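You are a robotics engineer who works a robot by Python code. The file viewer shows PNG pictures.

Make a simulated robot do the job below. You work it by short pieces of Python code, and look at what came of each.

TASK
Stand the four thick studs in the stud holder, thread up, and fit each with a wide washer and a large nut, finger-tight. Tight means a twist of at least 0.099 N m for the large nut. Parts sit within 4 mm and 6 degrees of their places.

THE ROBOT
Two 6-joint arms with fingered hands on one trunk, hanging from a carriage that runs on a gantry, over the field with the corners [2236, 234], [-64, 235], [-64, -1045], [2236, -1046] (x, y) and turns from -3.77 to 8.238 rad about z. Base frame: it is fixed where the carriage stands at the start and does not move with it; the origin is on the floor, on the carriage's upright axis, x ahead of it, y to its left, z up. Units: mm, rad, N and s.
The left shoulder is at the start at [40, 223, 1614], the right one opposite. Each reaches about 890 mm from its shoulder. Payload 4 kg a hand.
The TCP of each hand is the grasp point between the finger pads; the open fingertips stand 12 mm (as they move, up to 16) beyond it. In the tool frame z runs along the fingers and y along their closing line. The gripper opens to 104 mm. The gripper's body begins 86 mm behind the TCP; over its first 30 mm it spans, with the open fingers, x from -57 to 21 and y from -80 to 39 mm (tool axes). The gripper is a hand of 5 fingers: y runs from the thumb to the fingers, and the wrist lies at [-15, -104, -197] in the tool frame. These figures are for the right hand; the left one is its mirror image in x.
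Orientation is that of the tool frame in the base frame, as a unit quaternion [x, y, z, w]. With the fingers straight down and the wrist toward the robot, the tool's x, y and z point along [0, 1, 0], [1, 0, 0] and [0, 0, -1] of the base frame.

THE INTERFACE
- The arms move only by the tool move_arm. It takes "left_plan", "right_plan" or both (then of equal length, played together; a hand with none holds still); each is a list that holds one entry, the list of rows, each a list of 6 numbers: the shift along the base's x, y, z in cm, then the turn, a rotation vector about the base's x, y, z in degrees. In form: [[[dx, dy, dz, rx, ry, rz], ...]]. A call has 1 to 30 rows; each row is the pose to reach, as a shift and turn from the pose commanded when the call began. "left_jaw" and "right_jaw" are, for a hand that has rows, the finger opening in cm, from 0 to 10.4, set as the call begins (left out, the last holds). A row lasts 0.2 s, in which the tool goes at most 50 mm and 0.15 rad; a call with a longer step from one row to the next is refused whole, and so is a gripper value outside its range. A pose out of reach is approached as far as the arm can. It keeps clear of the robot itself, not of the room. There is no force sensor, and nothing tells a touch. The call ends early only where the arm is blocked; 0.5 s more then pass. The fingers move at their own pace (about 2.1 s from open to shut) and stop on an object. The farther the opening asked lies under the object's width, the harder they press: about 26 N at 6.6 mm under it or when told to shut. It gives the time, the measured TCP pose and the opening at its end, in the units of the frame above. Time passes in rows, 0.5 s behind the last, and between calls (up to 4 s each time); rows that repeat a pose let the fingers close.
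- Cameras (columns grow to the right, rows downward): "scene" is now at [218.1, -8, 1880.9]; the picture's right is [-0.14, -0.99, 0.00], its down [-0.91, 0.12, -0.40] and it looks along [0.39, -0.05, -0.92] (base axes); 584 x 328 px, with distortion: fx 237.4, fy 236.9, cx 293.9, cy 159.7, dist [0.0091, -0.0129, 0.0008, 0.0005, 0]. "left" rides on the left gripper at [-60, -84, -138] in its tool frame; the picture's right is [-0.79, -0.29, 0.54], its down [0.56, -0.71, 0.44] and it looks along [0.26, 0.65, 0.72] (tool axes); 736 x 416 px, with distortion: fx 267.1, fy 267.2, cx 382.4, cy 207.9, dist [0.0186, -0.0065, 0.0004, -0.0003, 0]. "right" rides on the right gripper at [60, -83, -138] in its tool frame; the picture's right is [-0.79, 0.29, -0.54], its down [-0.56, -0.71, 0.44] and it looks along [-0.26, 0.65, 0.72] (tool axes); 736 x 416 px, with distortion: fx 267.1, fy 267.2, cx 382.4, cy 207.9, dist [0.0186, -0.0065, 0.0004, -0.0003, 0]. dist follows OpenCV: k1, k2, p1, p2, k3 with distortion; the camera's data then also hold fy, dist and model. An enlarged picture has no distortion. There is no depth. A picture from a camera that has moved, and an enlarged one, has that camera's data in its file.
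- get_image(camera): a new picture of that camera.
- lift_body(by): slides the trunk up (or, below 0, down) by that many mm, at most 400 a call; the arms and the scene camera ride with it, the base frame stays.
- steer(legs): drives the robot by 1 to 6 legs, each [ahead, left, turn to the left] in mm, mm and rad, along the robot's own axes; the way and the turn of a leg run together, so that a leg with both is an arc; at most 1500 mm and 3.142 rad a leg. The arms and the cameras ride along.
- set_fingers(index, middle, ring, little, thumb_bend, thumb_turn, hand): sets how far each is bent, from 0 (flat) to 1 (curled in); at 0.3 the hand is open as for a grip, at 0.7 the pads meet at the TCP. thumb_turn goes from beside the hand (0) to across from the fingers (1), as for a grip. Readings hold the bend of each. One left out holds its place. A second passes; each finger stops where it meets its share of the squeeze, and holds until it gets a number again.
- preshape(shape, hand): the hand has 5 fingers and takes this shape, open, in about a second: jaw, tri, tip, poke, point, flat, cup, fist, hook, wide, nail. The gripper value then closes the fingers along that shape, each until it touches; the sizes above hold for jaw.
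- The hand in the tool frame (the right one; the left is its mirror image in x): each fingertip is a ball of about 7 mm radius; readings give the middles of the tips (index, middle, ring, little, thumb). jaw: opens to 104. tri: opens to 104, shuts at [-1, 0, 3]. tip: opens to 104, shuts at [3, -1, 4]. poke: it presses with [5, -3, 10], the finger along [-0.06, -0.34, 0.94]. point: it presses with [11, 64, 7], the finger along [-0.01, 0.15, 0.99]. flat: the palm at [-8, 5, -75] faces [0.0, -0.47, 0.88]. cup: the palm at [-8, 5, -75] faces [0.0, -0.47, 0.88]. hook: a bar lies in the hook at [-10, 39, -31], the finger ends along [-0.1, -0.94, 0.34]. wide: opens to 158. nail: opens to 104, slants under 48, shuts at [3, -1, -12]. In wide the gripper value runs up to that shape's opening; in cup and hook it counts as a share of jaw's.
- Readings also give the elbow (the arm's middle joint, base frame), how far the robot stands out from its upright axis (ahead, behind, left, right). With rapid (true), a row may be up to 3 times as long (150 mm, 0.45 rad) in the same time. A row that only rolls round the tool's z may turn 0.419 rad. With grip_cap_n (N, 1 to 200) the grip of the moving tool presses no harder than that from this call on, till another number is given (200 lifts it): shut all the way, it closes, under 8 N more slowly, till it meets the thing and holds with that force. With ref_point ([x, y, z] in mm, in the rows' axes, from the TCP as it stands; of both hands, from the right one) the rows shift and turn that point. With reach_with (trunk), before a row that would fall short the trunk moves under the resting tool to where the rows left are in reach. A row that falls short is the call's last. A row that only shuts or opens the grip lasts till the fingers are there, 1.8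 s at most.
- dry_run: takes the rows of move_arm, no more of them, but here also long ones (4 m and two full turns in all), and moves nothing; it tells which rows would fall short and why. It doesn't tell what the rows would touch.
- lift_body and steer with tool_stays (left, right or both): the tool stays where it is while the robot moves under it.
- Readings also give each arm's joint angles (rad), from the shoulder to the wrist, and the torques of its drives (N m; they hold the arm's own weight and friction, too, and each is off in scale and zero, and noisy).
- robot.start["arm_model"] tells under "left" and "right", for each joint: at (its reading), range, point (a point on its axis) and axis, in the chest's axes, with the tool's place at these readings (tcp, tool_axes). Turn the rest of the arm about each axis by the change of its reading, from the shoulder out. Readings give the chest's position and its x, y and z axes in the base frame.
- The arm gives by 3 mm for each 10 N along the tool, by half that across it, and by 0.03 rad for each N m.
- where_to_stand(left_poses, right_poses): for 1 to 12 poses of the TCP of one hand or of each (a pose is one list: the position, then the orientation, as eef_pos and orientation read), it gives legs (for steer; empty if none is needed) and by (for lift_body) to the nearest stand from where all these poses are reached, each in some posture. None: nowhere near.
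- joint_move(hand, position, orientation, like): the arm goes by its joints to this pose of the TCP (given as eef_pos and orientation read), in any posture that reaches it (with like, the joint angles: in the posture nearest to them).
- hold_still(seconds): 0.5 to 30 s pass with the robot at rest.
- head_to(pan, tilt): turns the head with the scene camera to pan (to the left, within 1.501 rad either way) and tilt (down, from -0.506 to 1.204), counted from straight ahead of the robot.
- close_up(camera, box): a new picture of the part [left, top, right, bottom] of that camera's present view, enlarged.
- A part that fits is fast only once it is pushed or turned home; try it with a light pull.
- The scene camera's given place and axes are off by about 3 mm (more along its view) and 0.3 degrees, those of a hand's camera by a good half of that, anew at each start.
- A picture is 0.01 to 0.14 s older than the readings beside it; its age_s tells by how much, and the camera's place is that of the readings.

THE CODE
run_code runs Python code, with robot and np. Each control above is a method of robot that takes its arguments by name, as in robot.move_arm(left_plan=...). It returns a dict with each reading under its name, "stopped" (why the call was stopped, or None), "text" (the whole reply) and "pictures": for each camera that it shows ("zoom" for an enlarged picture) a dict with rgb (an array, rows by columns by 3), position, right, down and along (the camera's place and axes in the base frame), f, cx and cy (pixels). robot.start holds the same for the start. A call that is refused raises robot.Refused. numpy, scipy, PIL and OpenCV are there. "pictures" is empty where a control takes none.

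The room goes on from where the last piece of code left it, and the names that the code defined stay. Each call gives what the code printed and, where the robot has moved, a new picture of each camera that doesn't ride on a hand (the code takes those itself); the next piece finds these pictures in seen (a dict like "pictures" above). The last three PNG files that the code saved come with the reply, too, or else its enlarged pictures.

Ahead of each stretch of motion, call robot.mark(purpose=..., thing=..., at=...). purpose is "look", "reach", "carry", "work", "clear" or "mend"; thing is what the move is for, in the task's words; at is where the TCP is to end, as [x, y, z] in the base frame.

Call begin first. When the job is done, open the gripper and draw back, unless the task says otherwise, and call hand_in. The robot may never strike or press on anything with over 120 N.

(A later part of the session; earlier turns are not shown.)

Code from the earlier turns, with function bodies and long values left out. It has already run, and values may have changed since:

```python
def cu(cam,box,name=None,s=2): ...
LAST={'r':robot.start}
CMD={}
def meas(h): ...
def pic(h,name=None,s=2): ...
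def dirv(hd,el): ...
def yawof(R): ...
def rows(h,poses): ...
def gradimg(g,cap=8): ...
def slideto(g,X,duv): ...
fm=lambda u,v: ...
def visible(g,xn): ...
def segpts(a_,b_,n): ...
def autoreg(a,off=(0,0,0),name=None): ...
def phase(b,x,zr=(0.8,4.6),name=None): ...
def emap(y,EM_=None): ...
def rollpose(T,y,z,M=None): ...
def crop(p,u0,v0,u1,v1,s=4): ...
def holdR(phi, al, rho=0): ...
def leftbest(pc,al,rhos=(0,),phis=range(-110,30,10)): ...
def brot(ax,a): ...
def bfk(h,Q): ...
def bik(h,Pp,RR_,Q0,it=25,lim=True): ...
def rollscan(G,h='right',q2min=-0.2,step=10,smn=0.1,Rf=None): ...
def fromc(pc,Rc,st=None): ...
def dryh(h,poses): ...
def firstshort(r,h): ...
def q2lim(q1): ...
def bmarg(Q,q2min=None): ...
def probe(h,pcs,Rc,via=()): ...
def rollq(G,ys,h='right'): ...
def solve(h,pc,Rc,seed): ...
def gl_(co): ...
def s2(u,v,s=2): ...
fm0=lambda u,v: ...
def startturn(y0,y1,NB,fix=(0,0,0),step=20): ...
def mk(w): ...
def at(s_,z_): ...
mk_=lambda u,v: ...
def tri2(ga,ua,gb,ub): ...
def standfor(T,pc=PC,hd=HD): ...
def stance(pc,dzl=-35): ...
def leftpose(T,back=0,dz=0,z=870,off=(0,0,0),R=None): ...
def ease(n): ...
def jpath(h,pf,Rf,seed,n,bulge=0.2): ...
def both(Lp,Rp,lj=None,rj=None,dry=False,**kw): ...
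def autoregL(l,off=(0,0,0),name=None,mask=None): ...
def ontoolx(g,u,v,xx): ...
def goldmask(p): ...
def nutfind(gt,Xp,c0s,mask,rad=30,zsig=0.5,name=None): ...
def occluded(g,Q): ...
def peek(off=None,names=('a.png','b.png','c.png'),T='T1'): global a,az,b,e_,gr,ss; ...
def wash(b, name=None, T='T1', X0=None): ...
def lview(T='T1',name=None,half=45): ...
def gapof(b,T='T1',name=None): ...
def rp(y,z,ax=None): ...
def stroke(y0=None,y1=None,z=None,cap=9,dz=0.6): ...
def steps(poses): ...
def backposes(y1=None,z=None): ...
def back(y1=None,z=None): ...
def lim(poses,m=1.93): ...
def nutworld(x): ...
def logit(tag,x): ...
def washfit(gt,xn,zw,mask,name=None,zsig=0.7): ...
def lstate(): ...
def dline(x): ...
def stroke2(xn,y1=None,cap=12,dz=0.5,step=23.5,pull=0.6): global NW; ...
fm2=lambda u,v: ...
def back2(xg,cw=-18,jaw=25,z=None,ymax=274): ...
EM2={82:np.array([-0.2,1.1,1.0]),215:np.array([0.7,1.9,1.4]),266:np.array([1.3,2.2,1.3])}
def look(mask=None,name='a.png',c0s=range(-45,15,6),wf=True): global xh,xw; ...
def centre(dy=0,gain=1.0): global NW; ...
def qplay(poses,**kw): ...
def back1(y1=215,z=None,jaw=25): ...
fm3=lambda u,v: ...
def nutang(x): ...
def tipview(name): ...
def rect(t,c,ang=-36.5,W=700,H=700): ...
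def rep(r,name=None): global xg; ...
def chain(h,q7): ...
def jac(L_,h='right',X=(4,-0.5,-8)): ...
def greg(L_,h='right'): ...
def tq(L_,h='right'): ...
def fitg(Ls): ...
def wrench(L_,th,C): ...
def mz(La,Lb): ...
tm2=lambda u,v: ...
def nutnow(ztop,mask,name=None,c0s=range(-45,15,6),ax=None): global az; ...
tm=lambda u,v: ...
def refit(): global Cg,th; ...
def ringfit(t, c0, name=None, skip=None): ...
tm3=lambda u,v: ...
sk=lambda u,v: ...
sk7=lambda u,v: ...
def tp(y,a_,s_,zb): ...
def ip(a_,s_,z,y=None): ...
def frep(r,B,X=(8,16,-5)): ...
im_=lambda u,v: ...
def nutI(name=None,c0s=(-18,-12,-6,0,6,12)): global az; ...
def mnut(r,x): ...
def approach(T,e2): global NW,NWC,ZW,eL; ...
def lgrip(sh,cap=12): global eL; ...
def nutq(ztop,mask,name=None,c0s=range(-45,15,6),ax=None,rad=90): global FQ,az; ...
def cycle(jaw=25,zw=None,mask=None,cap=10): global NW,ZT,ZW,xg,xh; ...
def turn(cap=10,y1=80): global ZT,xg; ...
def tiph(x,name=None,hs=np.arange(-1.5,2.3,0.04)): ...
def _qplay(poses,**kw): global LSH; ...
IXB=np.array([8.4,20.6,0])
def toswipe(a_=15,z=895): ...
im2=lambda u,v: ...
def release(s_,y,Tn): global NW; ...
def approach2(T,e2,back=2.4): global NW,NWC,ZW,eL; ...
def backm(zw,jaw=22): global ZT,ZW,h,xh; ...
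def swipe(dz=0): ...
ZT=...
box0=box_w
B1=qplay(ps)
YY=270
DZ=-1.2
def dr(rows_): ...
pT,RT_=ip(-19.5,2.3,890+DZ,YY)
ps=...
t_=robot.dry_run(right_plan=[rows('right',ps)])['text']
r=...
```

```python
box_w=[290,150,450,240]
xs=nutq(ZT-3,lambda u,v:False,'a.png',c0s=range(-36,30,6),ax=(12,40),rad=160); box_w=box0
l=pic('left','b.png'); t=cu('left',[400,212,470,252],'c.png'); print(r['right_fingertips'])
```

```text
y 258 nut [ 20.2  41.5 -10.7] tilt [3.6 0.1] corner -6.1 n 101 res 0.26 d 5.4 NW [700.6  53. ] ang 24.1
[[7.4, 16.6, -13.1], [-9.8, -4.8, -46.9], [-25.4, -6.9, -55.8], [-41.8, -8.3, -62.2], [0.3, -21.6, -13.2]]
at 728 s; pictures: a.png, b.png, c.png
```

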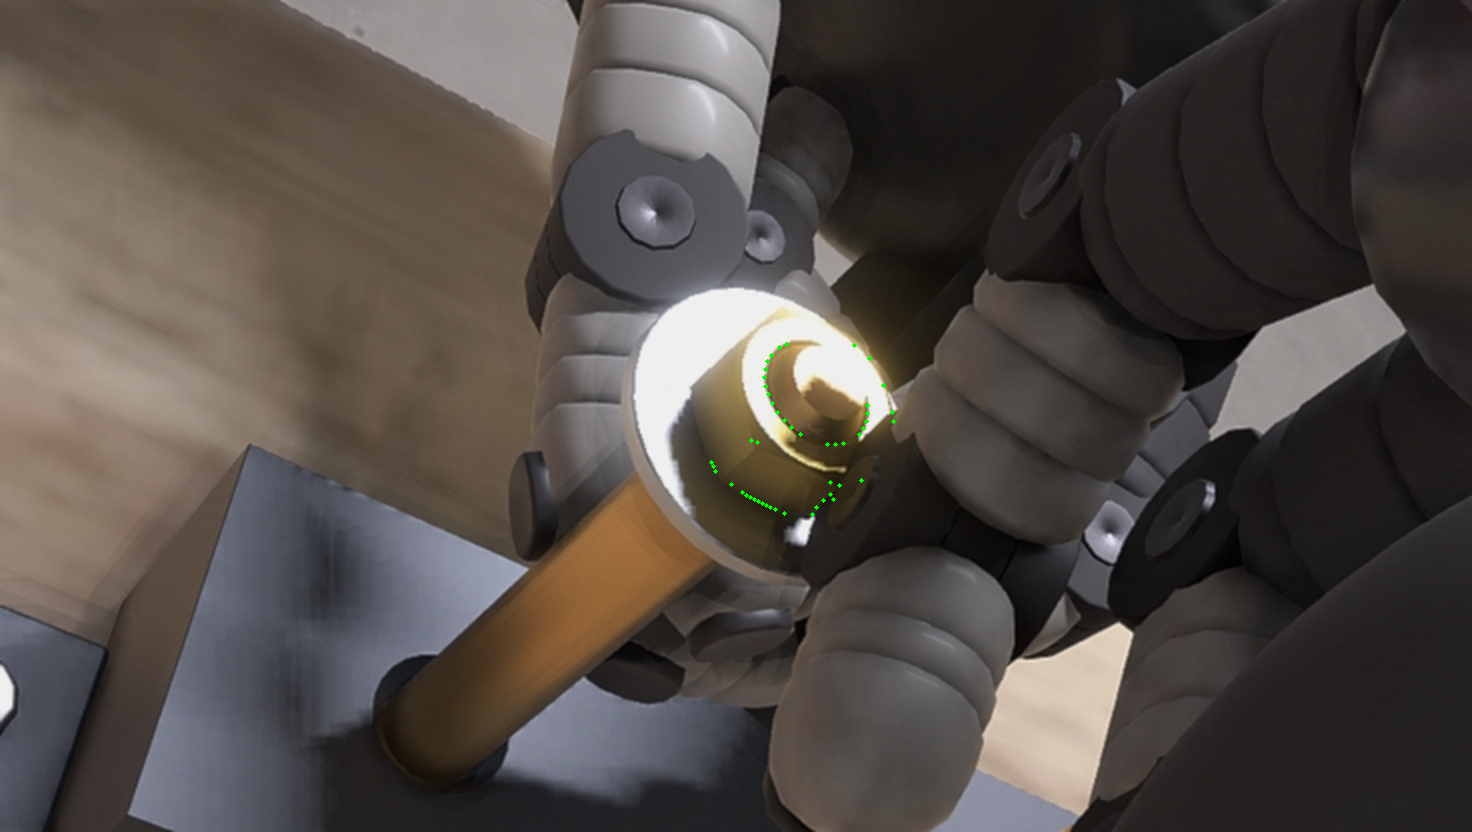

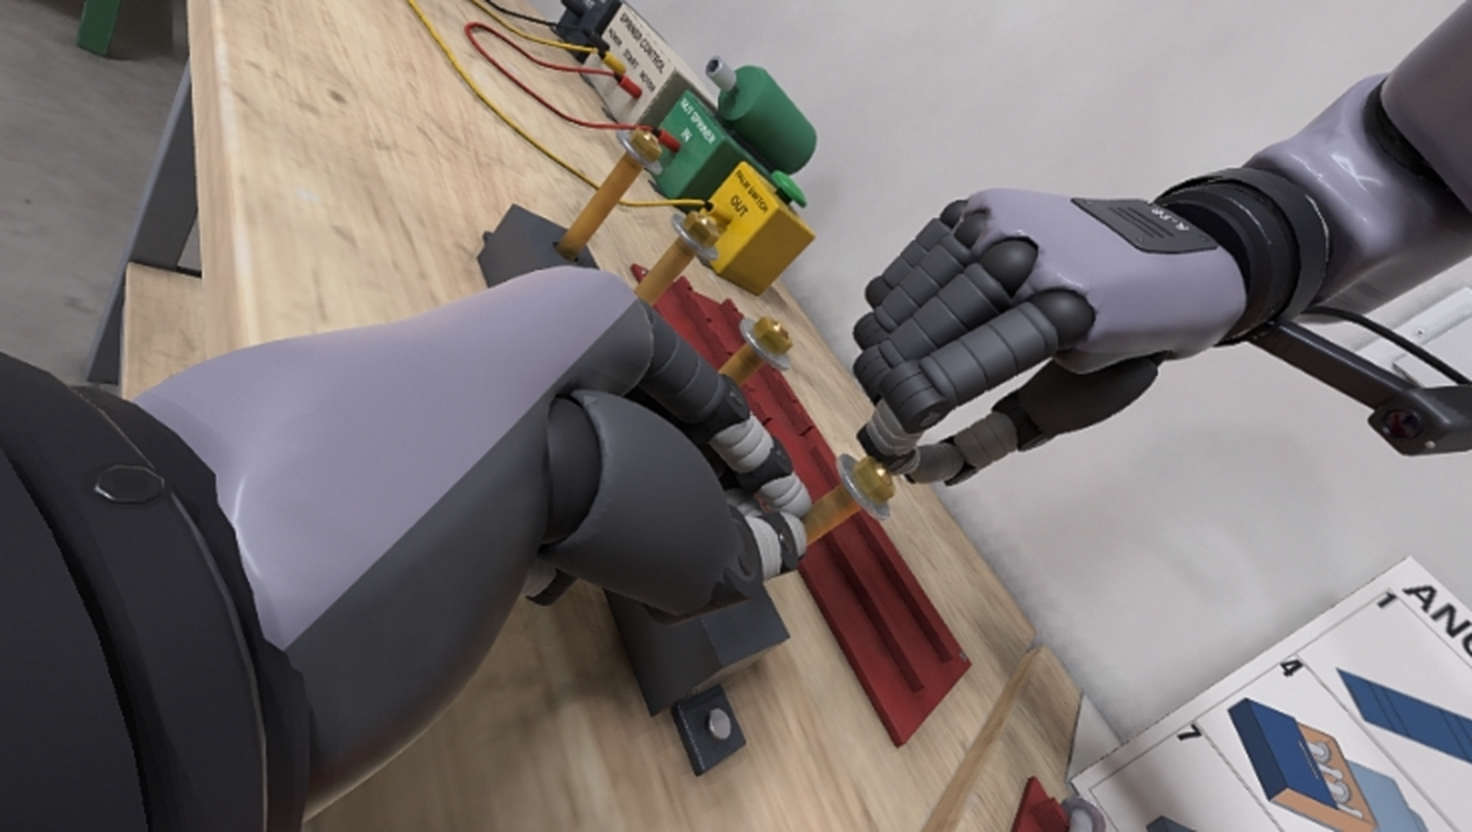

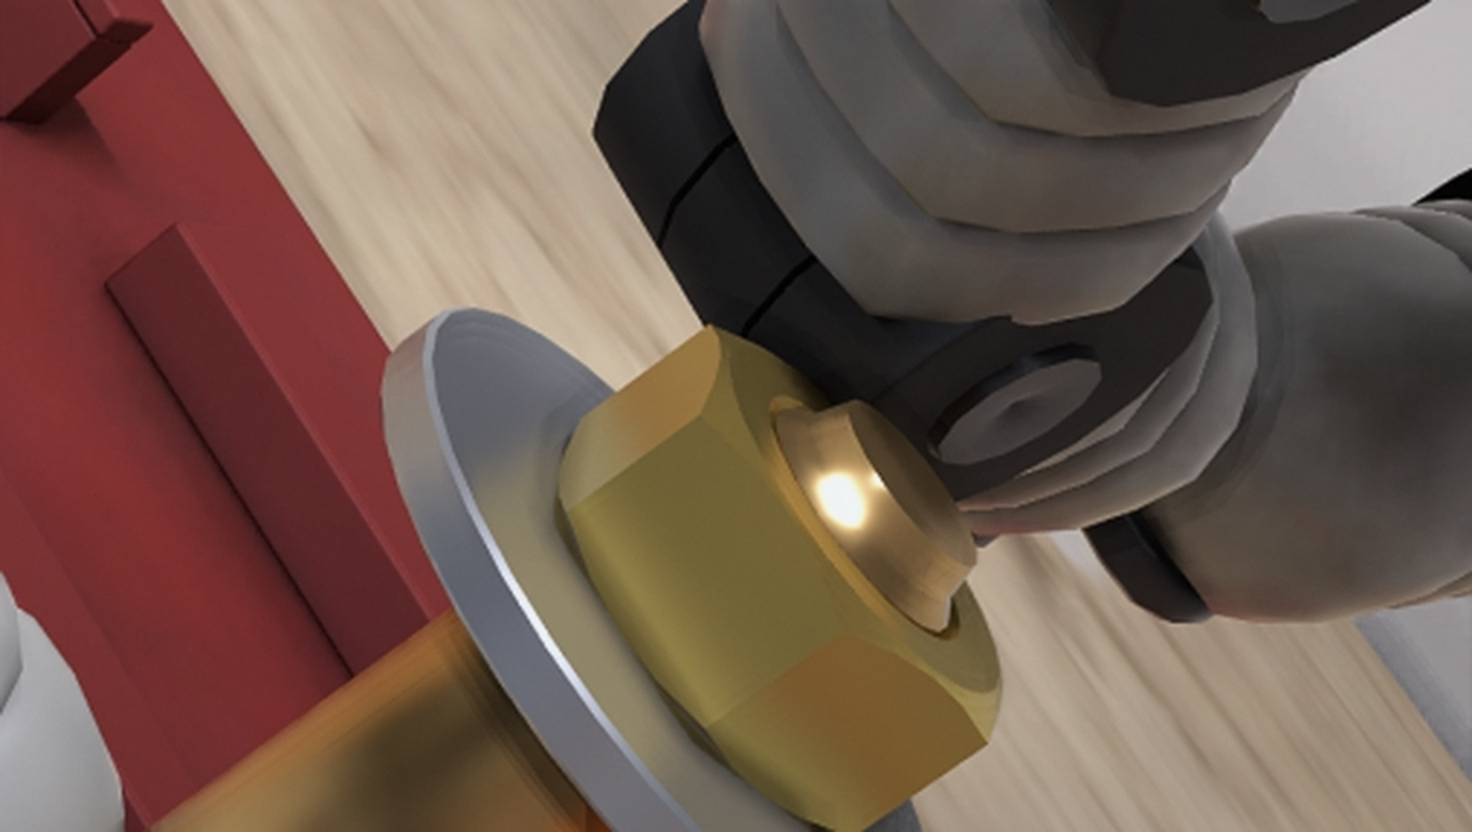

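```python
NW=np.array([701.3,54.6]); HN=271.5; YY=265
p0,R0=CMD['right']; y0=yawof(R0)%360; n0=dirv(HN,0)
I0=(p0+R0@IXB+emap(y0,EM2))[:2]; I1=NW+15.5*n0[:2]; N_=NW.copy(); ps=[]
for k,(f,z_) in enumerate(zip([0,0.15,0.5,0.85,1,1],[899,907,908,906,900,894.3])):
    NW=I0+(I1-I0)*f; ps.append(rp(y0+(YY-y0)*min(1,(k+1)/5),z_,IXB))
NW=N_; robot.mark(purpose='mend',thing='large nut, off which the nail slid',at=ps[-1][0].round().tolist())
B1=qplay(ps); print(B1['t'],B1['right_fingertips'][0],lstate(),(meas('right')[0]-CMD['right'][0]).round(1))
xh=nutq(ZT,lambda u,v:False,'a.png',c0s=range(-30,31,6),ax=(8,5))
NW=nutworld(xh); HN=240+nutang(xh); DZ=-2.0
ps=[ip(12,0,893.3+DZ/2,YY),ip(10,0,892+DZ,YY),ip(6,0,891.5+DZ,YY),ip(0,0,891+DZ,YY),ip(-6,0,890.7+DZ,YY),ip(-12,0.3,890.5+DZ,YY),ip(-16,1.2,890.2+DZ,YY),
    ip(-17.5,3,890+DZ,YY-1),ip(-18,5,890+DZ,YY-2.5),ip(-18.3,6.8,890+DZ,YY-4)]
t_=robot.dry_run(right_plan=[rows('right',ps)])['text']; print([l[:200] for l in t_.split('\n') if 'row' in l])
t_=robot.dry_run(right_plan=[rows('right',[(p+[-3,0,0],R) for p,R in ps])])['text']; print([l[:200] for l in t_.split('\n') if 'row' in l])
```

```text
730.4 [7.7, 20.2, -11.4] (array([-1.5, -6.9, -0.6]), 2.7) [3.7 3.2 3.5]
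  y 265 nut [ 7.   6.2 -6.8] tilt [ 1.3 -2.3] corner -5.9 n 201 res 0.19 d 1.8 NW [701.6  53.6] ang 30.9
['every row is in reach']
['every row is in reach']
at 730 s; pictures: scene, a.png
```

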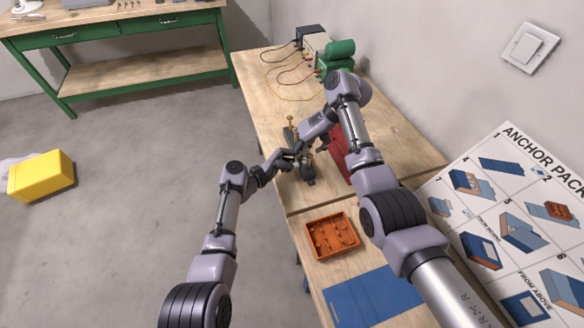

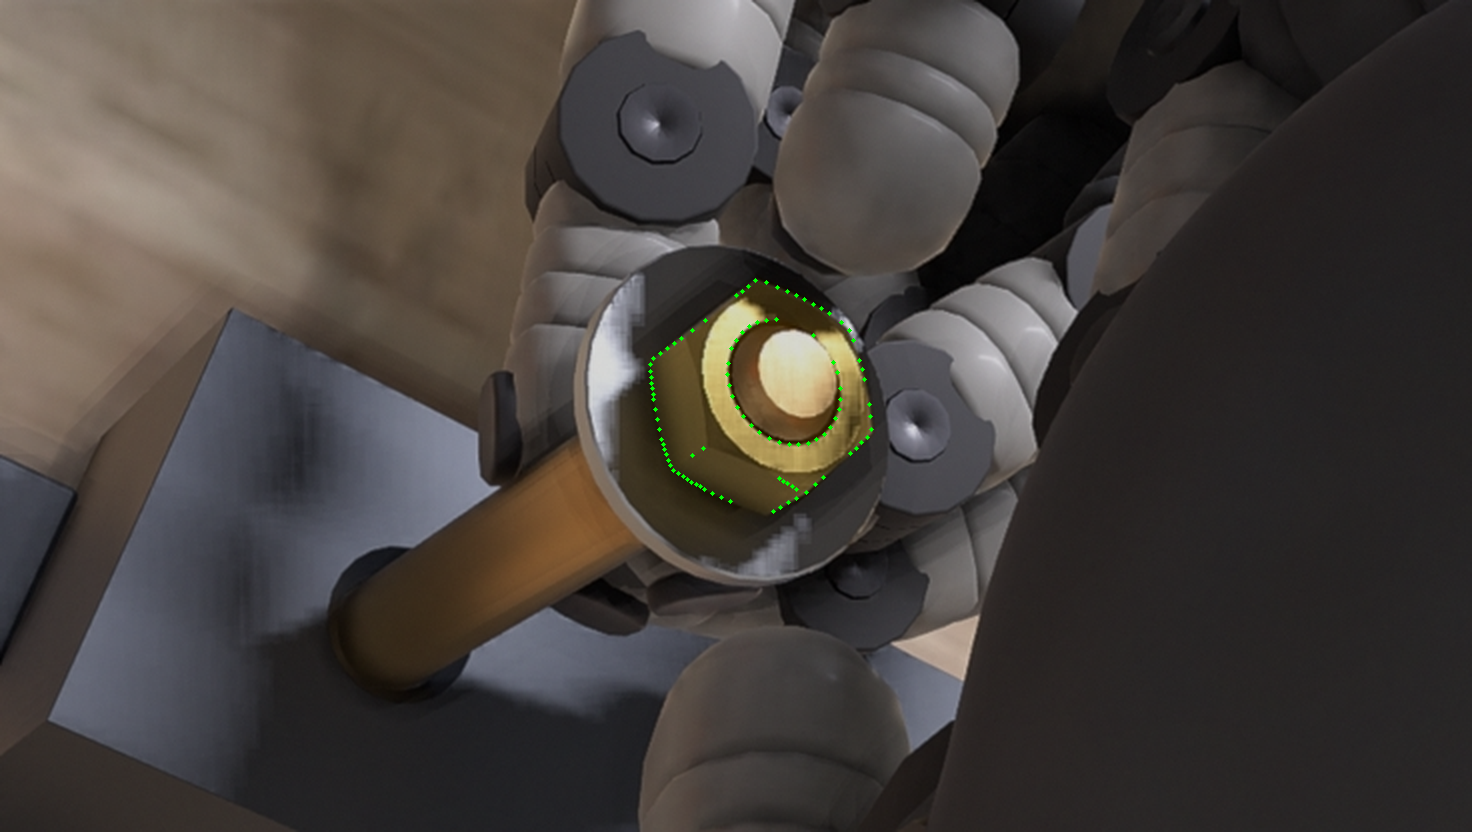

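```python
ps=ps[:6]+[ip(-16.3,1.2,890.2+DZ,YY),ip(-18.3,3,890+DZ,YY-1),ip(-19,5,890+DZ,YY-2.5),ip(-19.3,7,890+DZ,YY-4)]
robot.mark(purpose='work',thing='large nut, tighten it',at=ps[-1][0].round().tolist())
r=qplay(ps); F=frep(r,B1)
xs=nutq(ZT-6.4+DZ,im2,'a.png',c0s=range(-30,25,6),ax=(11,20))
```

```text
732.8 press 23.1 drag -2.7 down 8.5 | give n,t,z 12.0 2.5 9.1 index [7.9, 26.9, -9.0] 0.63 (array([-1.9, -8.8, -0.3]), 2.0)
  y 261 nut [18.9 22.  -6. ] tilt [ 0.4 -1.7] corner -15.6 n 77 res 0.52 d 9.2 NW [704.5  69.8] ang 36.6
at 734 s; pictures: scene, a.png
```

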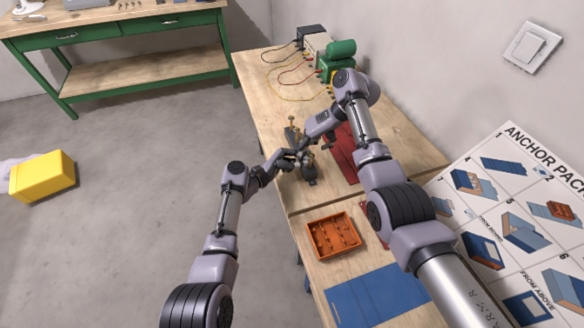

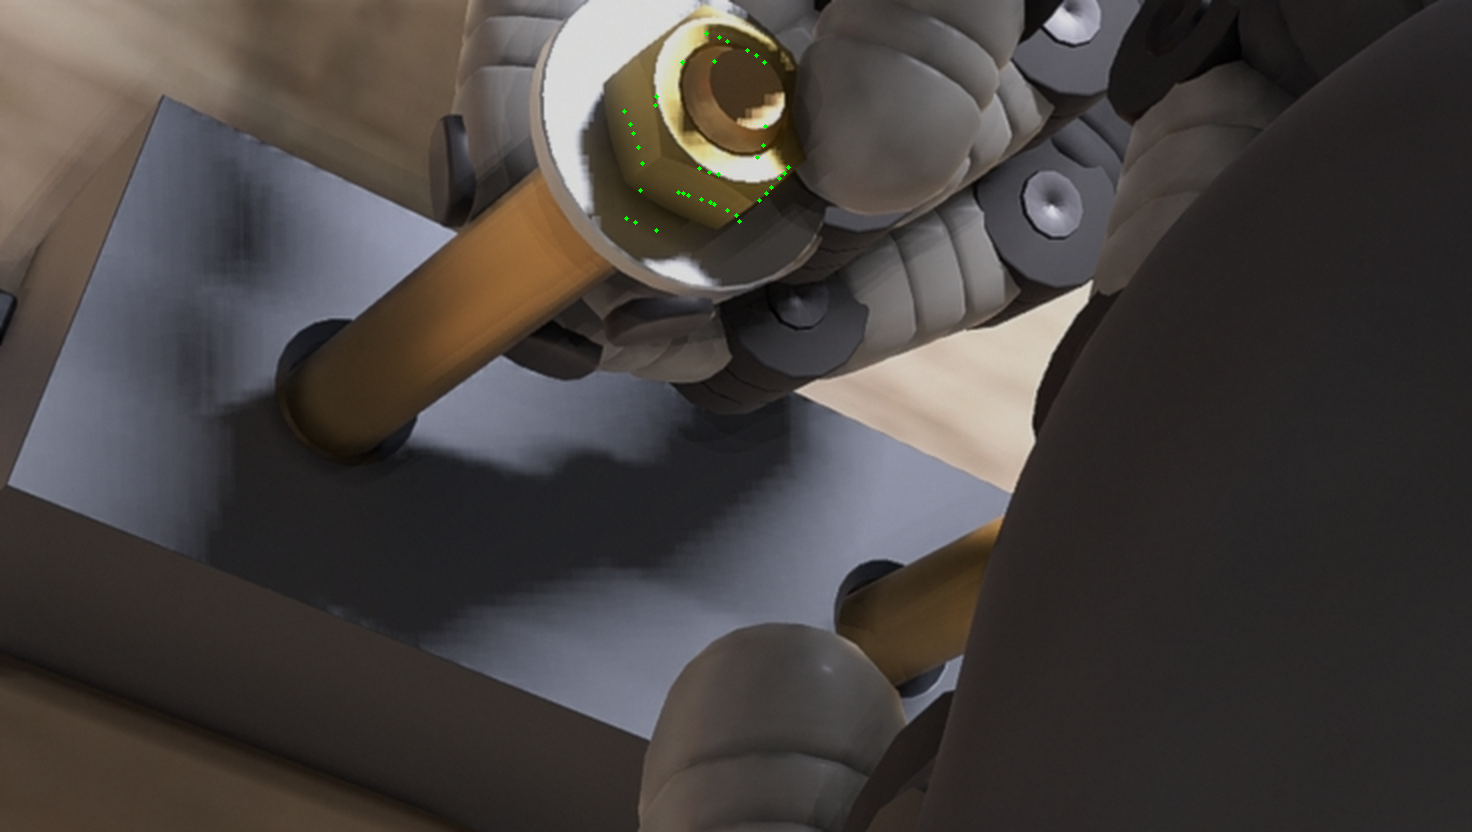

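```python
box_w=[290,175,450,265]
im3=lambda u,v:(u-890)**2+(v-390)**2<112**2
xs=nutq(ZT-6.4+DZ,im3,'a.png',c0s=range(-30,25,4),ax=(18,25),rad=120); box_w=box0
z=cu('right',[345,195,415,235],'b.png'); t=cu('left',[385,205,475,256],'c.png'); print(CMD['right'][1].T@F)
```

```text
y 261 nut [18.3 22.5 -8.1] tilt [ 0.3 -1.8] corner -7.8 n 136 res 0.2 d 8.5 NW [703.8  69.4] ang 28.8
[ -1.27 -23.24   8.54]
at 739 s; pictures: a.png, b.png, c.png
```

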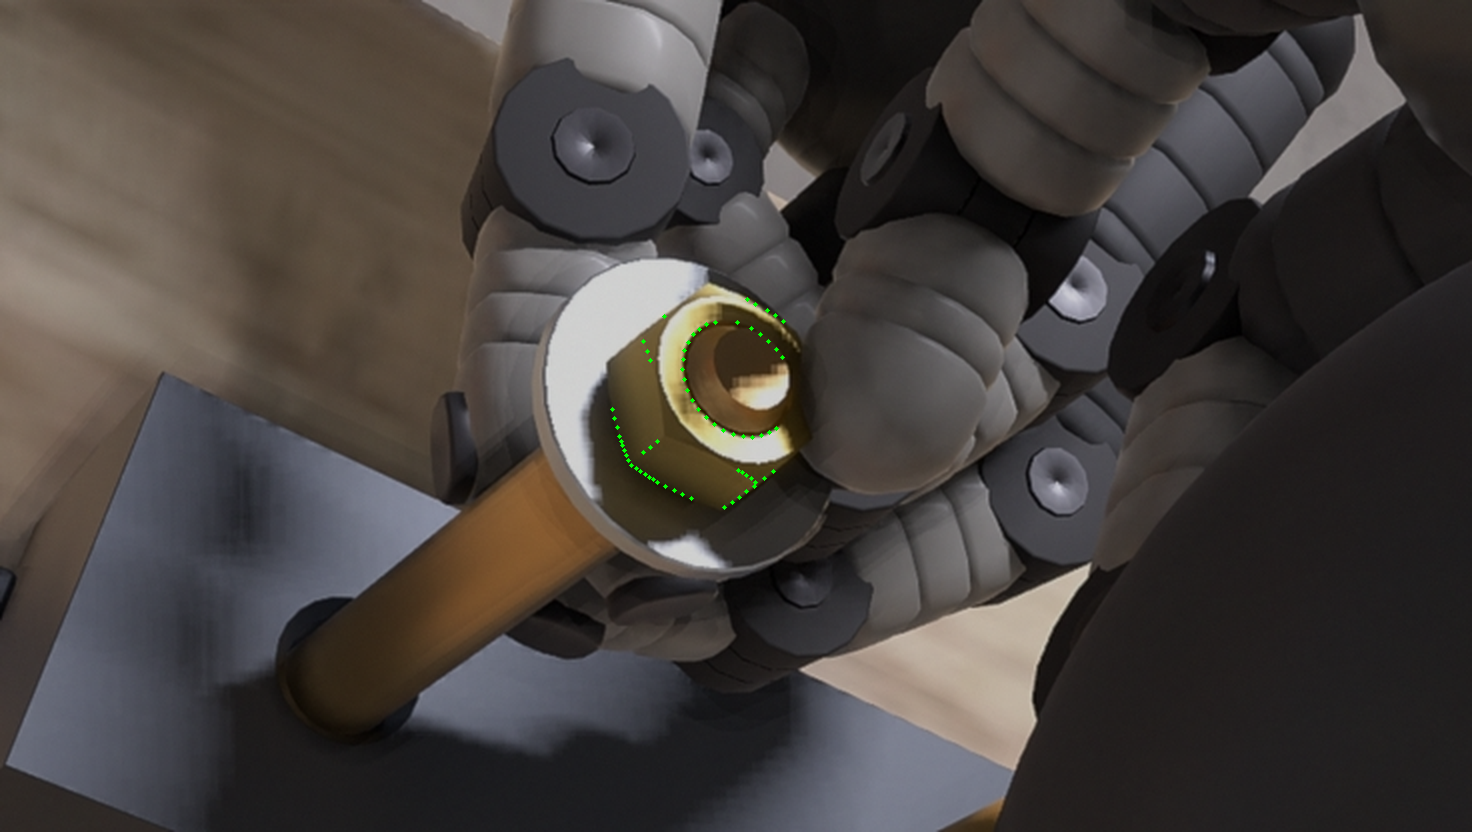

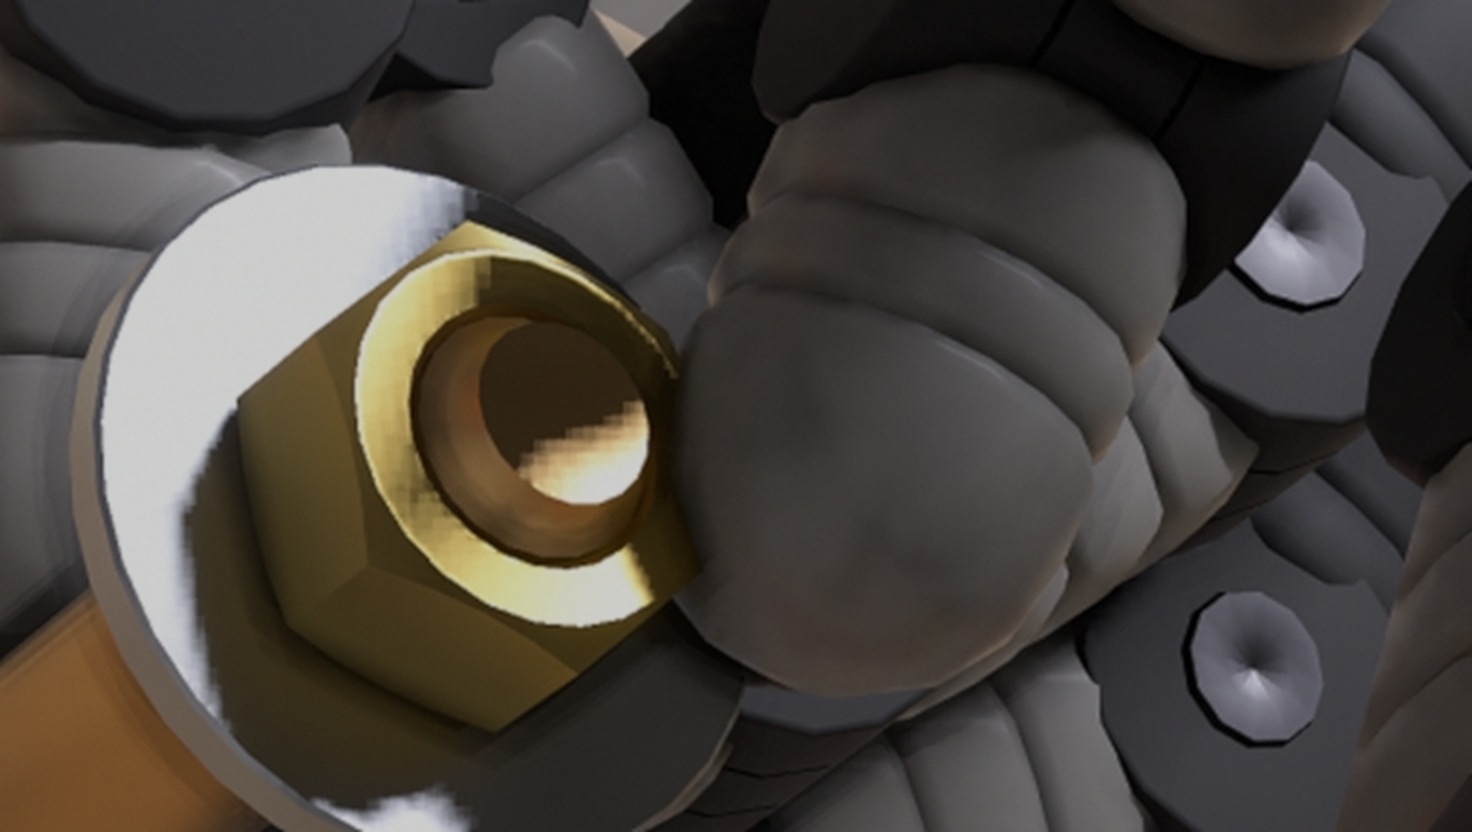

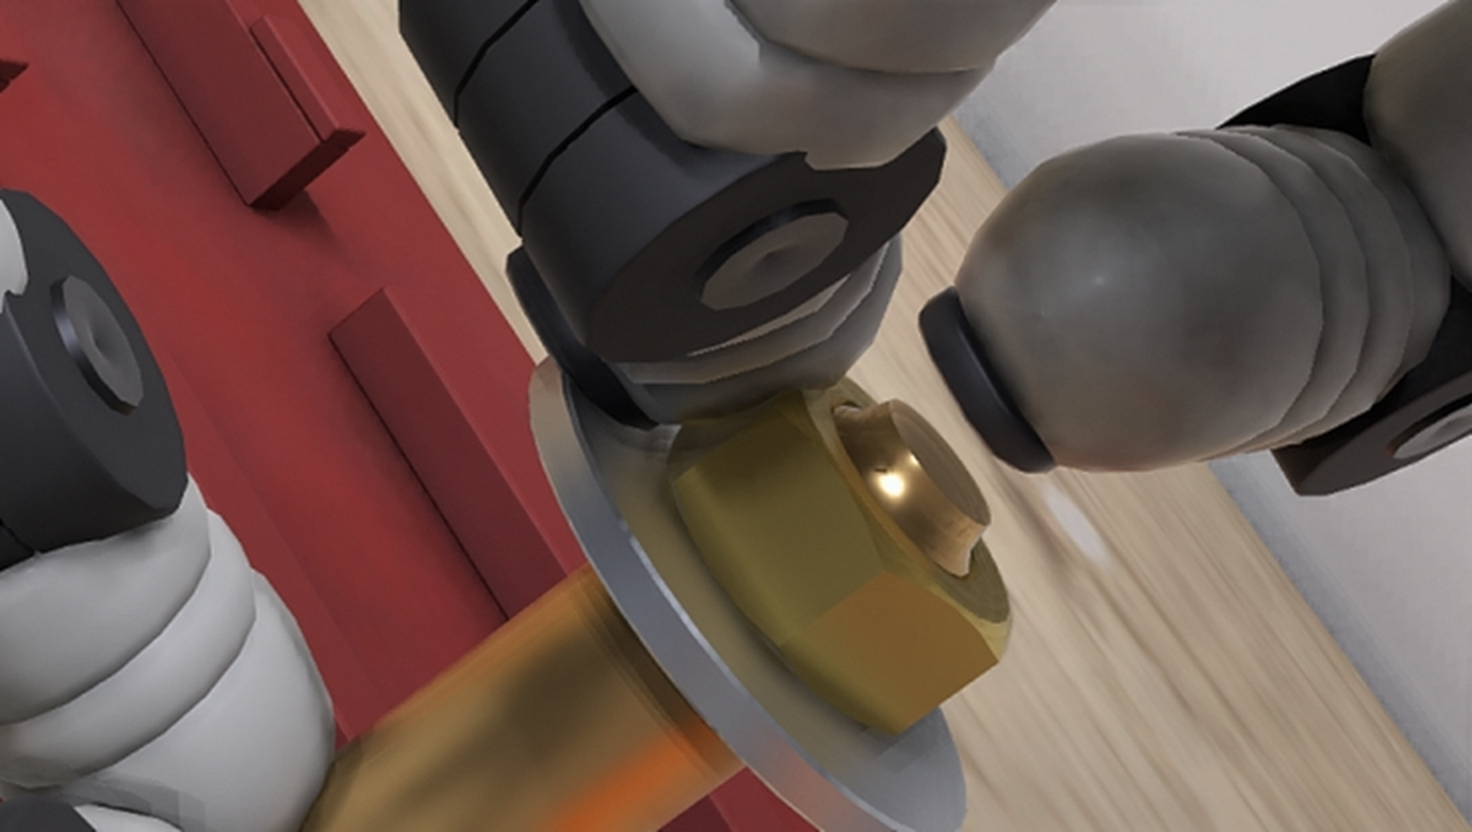

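```python
pL,RL_=CMD['left']; y=YY-4
Rp=[ip(-8,7,889.5,y),ip(4,7,892,y),ip(13,6,897,y)]; p3,R3=Rp[-1]; p1=p3+[45,0,100]
Rp+=[(p3+(p1-p3)*np.array([f*f,f*f,f]),R3) for f in(0.15,0.42,0.7,0.9,1.0)]
Lp=[(pL-RL_[:,2]*d+[0,0,dz_],RL_) for d,dz_ in((5,0),(11,0),(20,0),(36,1),(56,5),(74,10),(86,14),(90,15))]
print(both(Lp,Rp,dry=True)[:200] if False else [l[:200] for l in both(Lp,Rp,dry=True).split('\n') if 'row' in l])
robot.mark(purpose='clear',thing='large nut and its thick stud',at=p1.round().tolist())
r=both(Lp,Rp,lj=45,rj=40,grip_cap_n=200)
l=pic('left','a.png'); rr=pic('right','b.png')
```

```text
['right hand would fall short: row 6, 7, 8 (row 6: joint 5 at its end (1 is at the shoulder); short by 4.0 mm and 0.0 rad; another posture of the arm reaches the last pose; with reach_with the robot loo']
STOPPED: stopped in row 6 (right hand): the arm was blocked; the commanded pose is now the measured one
!! ['stopped in row 6 (right hand): the arm was blocked; the commanded pose is now the measured one']
t=742.7 left p=[690.8  13.1 877.2] w=43.4 q=[ 0.87 -0.28  0.7   1.22 -0.96  0.02] err=[0. 0. 0.] rot=[0. 0. 0.]
t=742.7 right p=[688.7  66.5 893.2] w=31.5 q=[ 1.1   0.05  0.84  0.65 -1.81 -1.28] err=[0. 0. 0.] rot=[0. 0. 0.]
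at 743 s; pictures: scene, a.png, b.png
```

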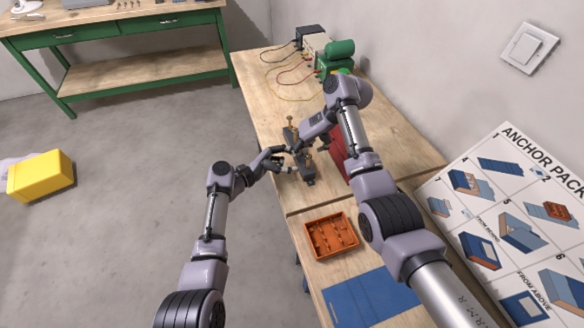

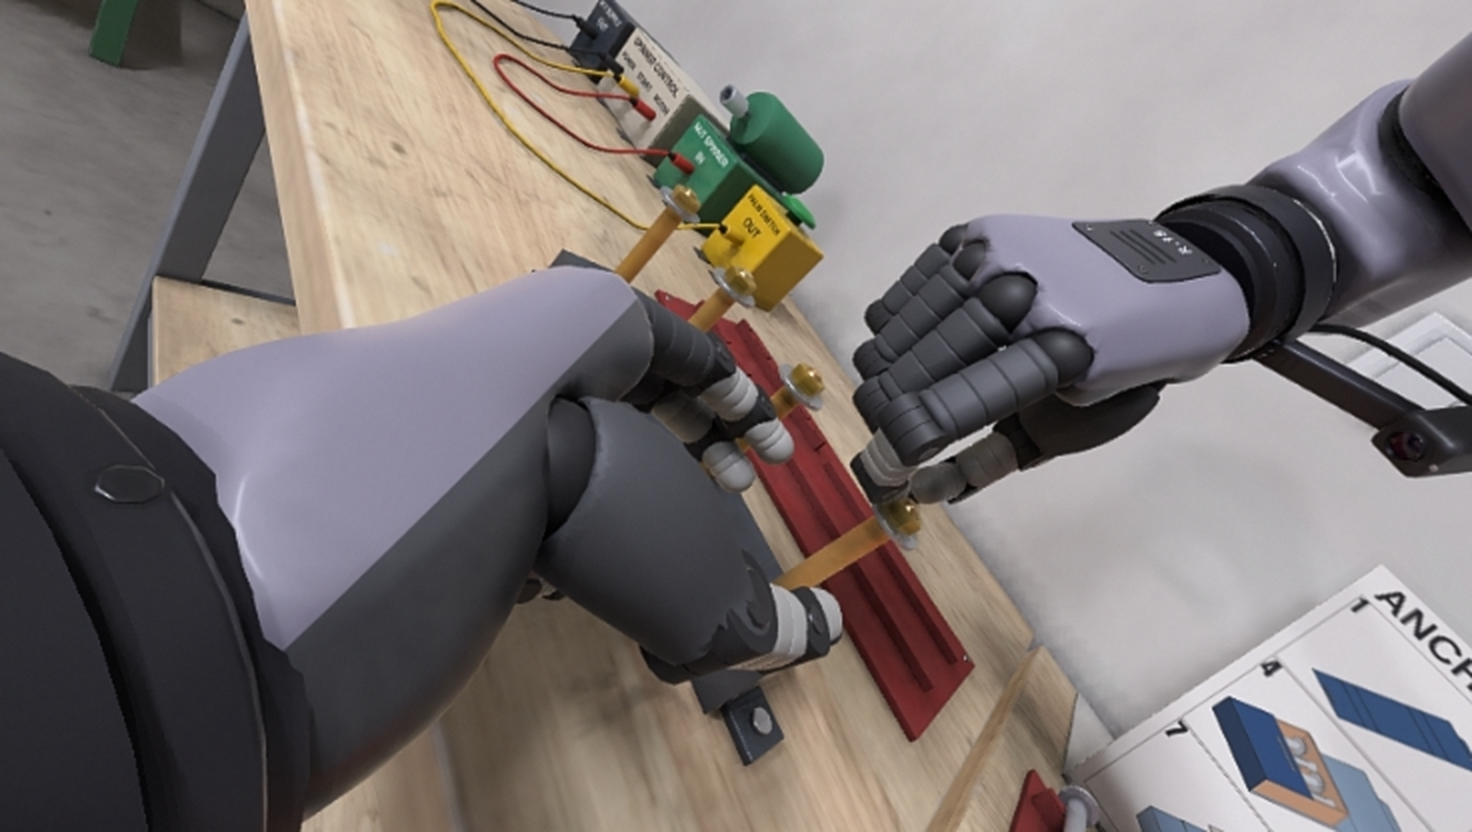

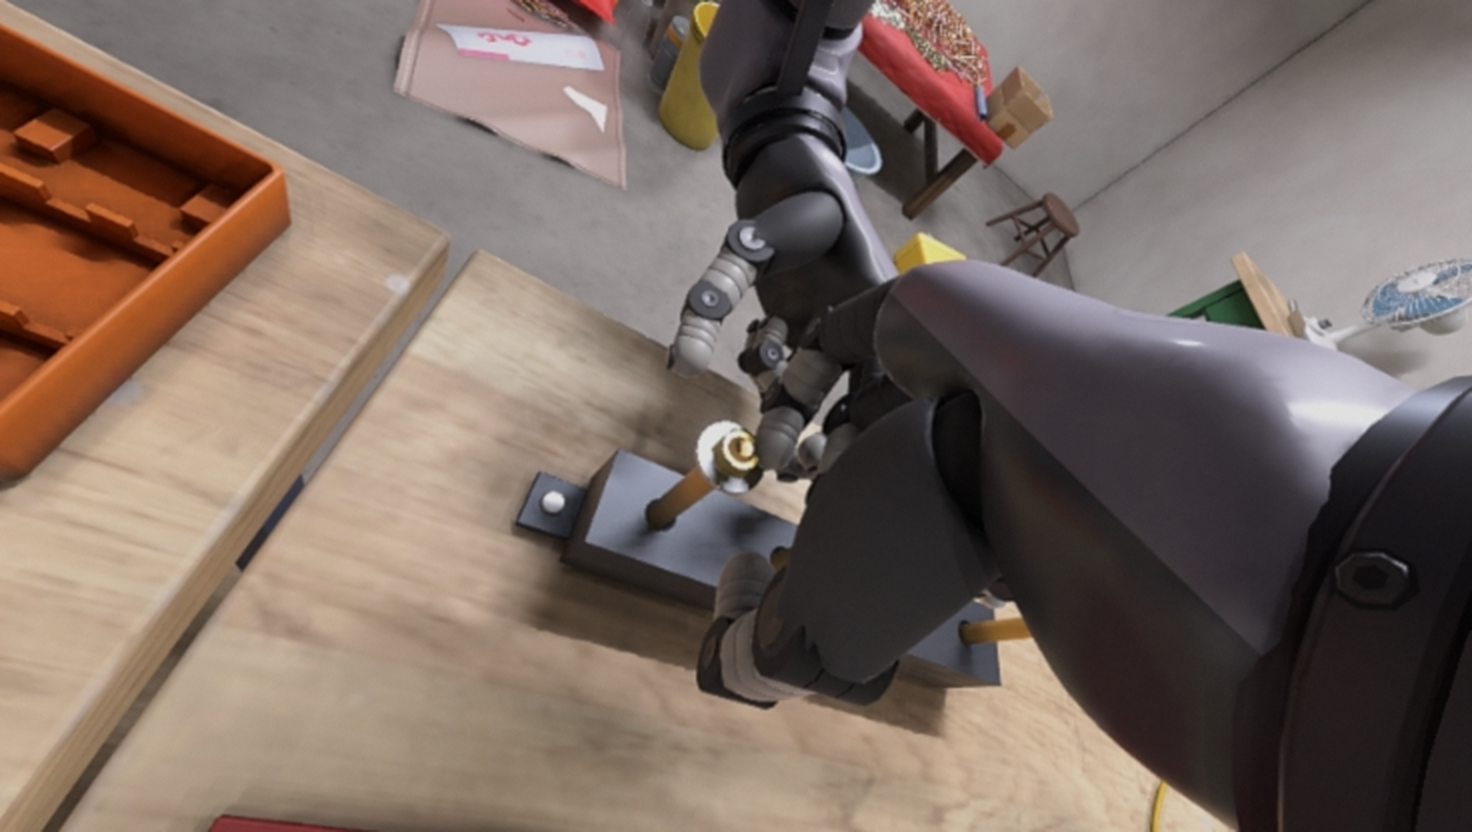

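```python
print('\n'.join(l[:300] for l in r['text'].split('\n') if not l.startswith('left')))
z=cu('right',[320,190,440,258],'a.png'); t=cu('left',[415,235,485,275],'b.png')
```

```text
t: 742.7
right_eef_pos: [688.7, 66.5, 893.2]
right_orientation: [0.995, -0.094, -0.005, -0.016]
right_gripper_width: 31.5
right_shape: nail
right_bend: [0.72, 0.93, 0.95, 0.96, 0.49, 1.0]
right_fingertips: [[7.9, 18.2, -14.7], [-9.8, -4.8, -46.9], [-25.4, -6.9, -55.8], [-41.8, -8.3, -62.2], [0.3, -21.6, -13.2]]
right_joint angles: [1.105, 0.052, 0.0, 0.836, 0.654, -1.81, -1.285]
right_joint torques: [20.47, 1.93, 0.14, 8.33, -0.12, -1.8, 0.21]
right_elbow: [1002.9, 86.8, 1044.0]
right joints allow a turn about the tool's z of: [3.142, -0.175]
trunk travel left (down, up): [-343.0, 457.0]
robot x, y, heading: [1347.6, -175.1, 3.082]
stands out: [741.0, 94.0, 293.0, 354.0]
chest position: [1349.7, -175.7, 1171.0]
chest axes: [[-0.9984, 0.0569, 0.0008], [-0.0569, -0.9984, 0.0007], [0.0009, 0.0007, 1.0]]
head pan, tilt: [-0.272, 0.902]
stopped in row 6 (right hand): the arm was blocked; the commanded pose is now the measured one
at 743 s; pictures: a.png, b.png
```

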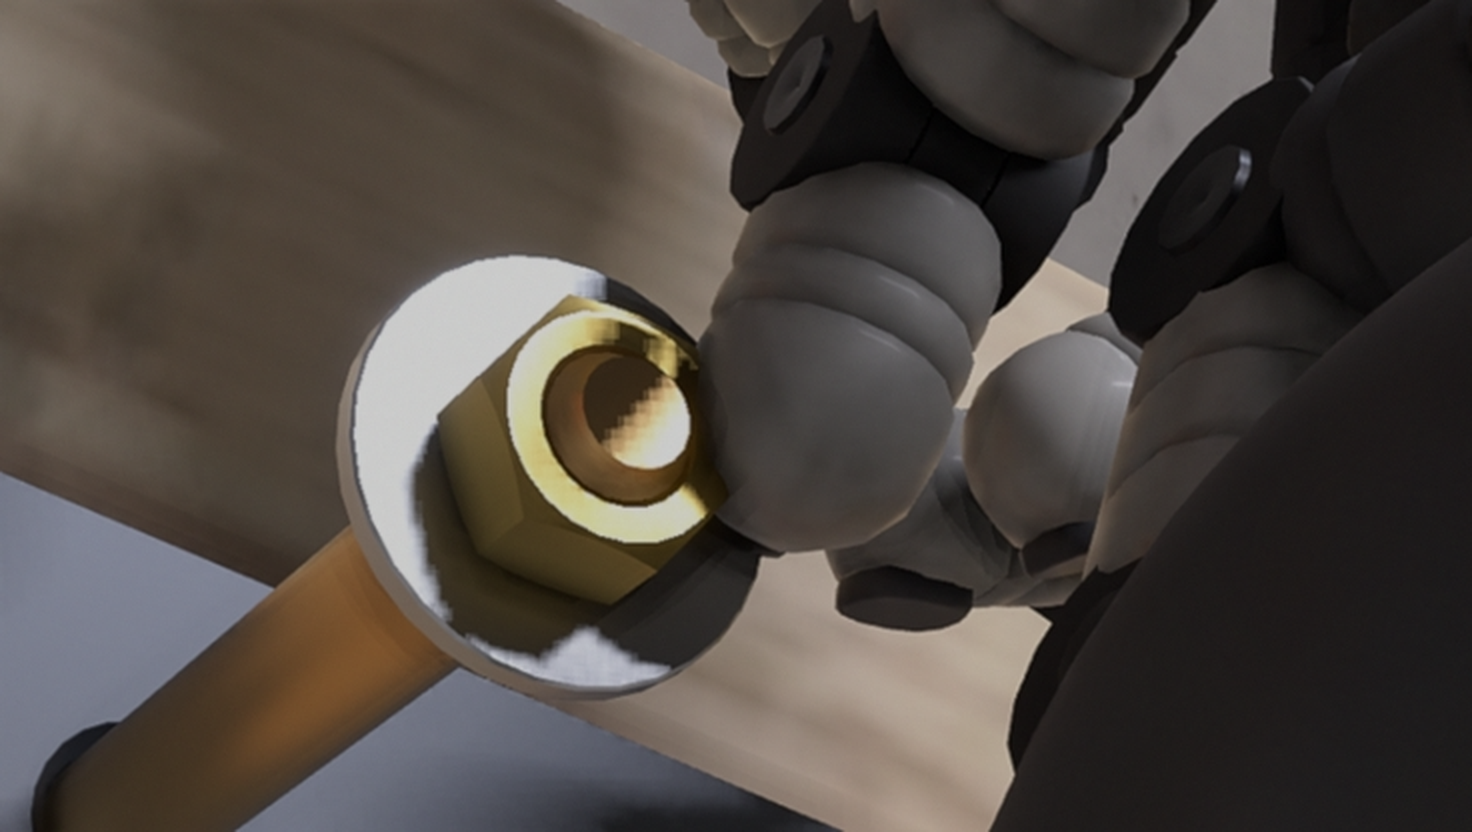

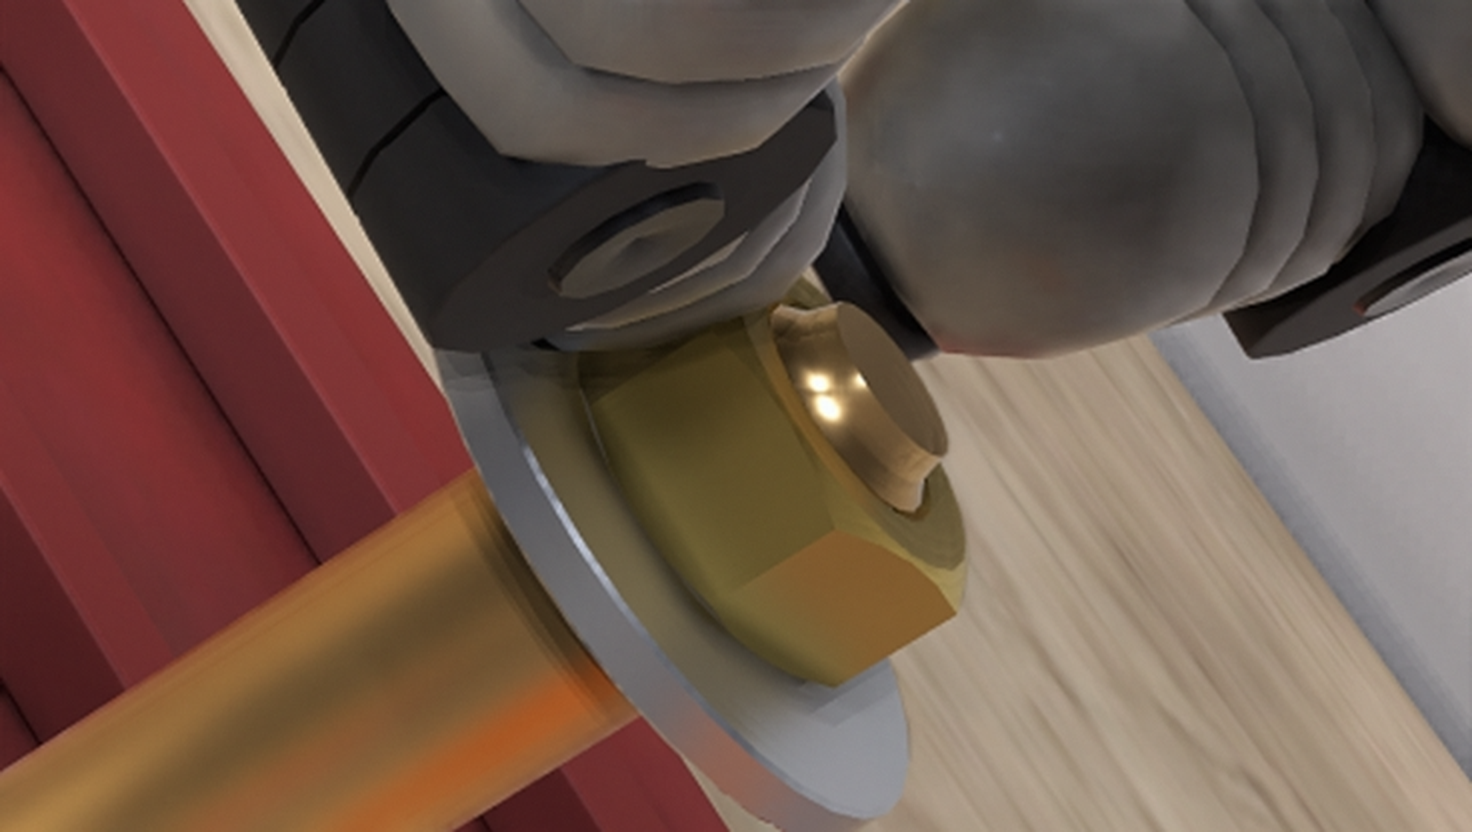

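```python
p0,R0=CMD['right']; pL,RL_=CMD['left']
Rp=[(p0+d,R0) for d in np.array([(-3,-1.5,2),(-5,-3,11),(-5,-3,22),(-5,-3,28)],float)]
Lp=[(pL-RL_[:,2]*d,RL_) for d in(4,14,25,30)]
t_=both(Lp,Rp,dry=True); print([l[:200] for l in t_.split('\n') if 'row' in l])
if 'fall short' not in t_:
    robot.mark(purpose='clear',thing='large nut and its thick stud',at=(Rp[-1][0]+[0,0,90]).round().tolist())
    r=both(Lp,Rp,rj=40)
    if not r.get('short'):
        l=pic('left','a.png'); Lg=l; t4=cu('left',[400,150,520,290],'b.png'); print(LAST['r']['right_fingertips'])
```

```text
['every row is in reach']
t=744.7 left p=[680.6 -14.4 880.8] w=43.4 q=[ 0.88 -0.23  0.7   1.25 -1.    0.02] err=[-1.22  0.71 -1.24] rot=[ 0.1  -0.13  0.01]
t=744.7 right p=[687.1  64.1 925.8] w=38.7 q=[ 1.17  0.05  0.82  0.67 -1.85 -1.26] err=[3.4 0.6 4.6] rot=[-0.37 -0.32  0.46]
[[7.4, 25.6, -11.8], [-9.8, -4.8, -46.9], [-25.4, -6.9, -55.8], [-41.8, -8.3, -62.2], [-0.1, -28.0, -12.6]]
at 745 s; pictures: scene, a.png, b.png
```

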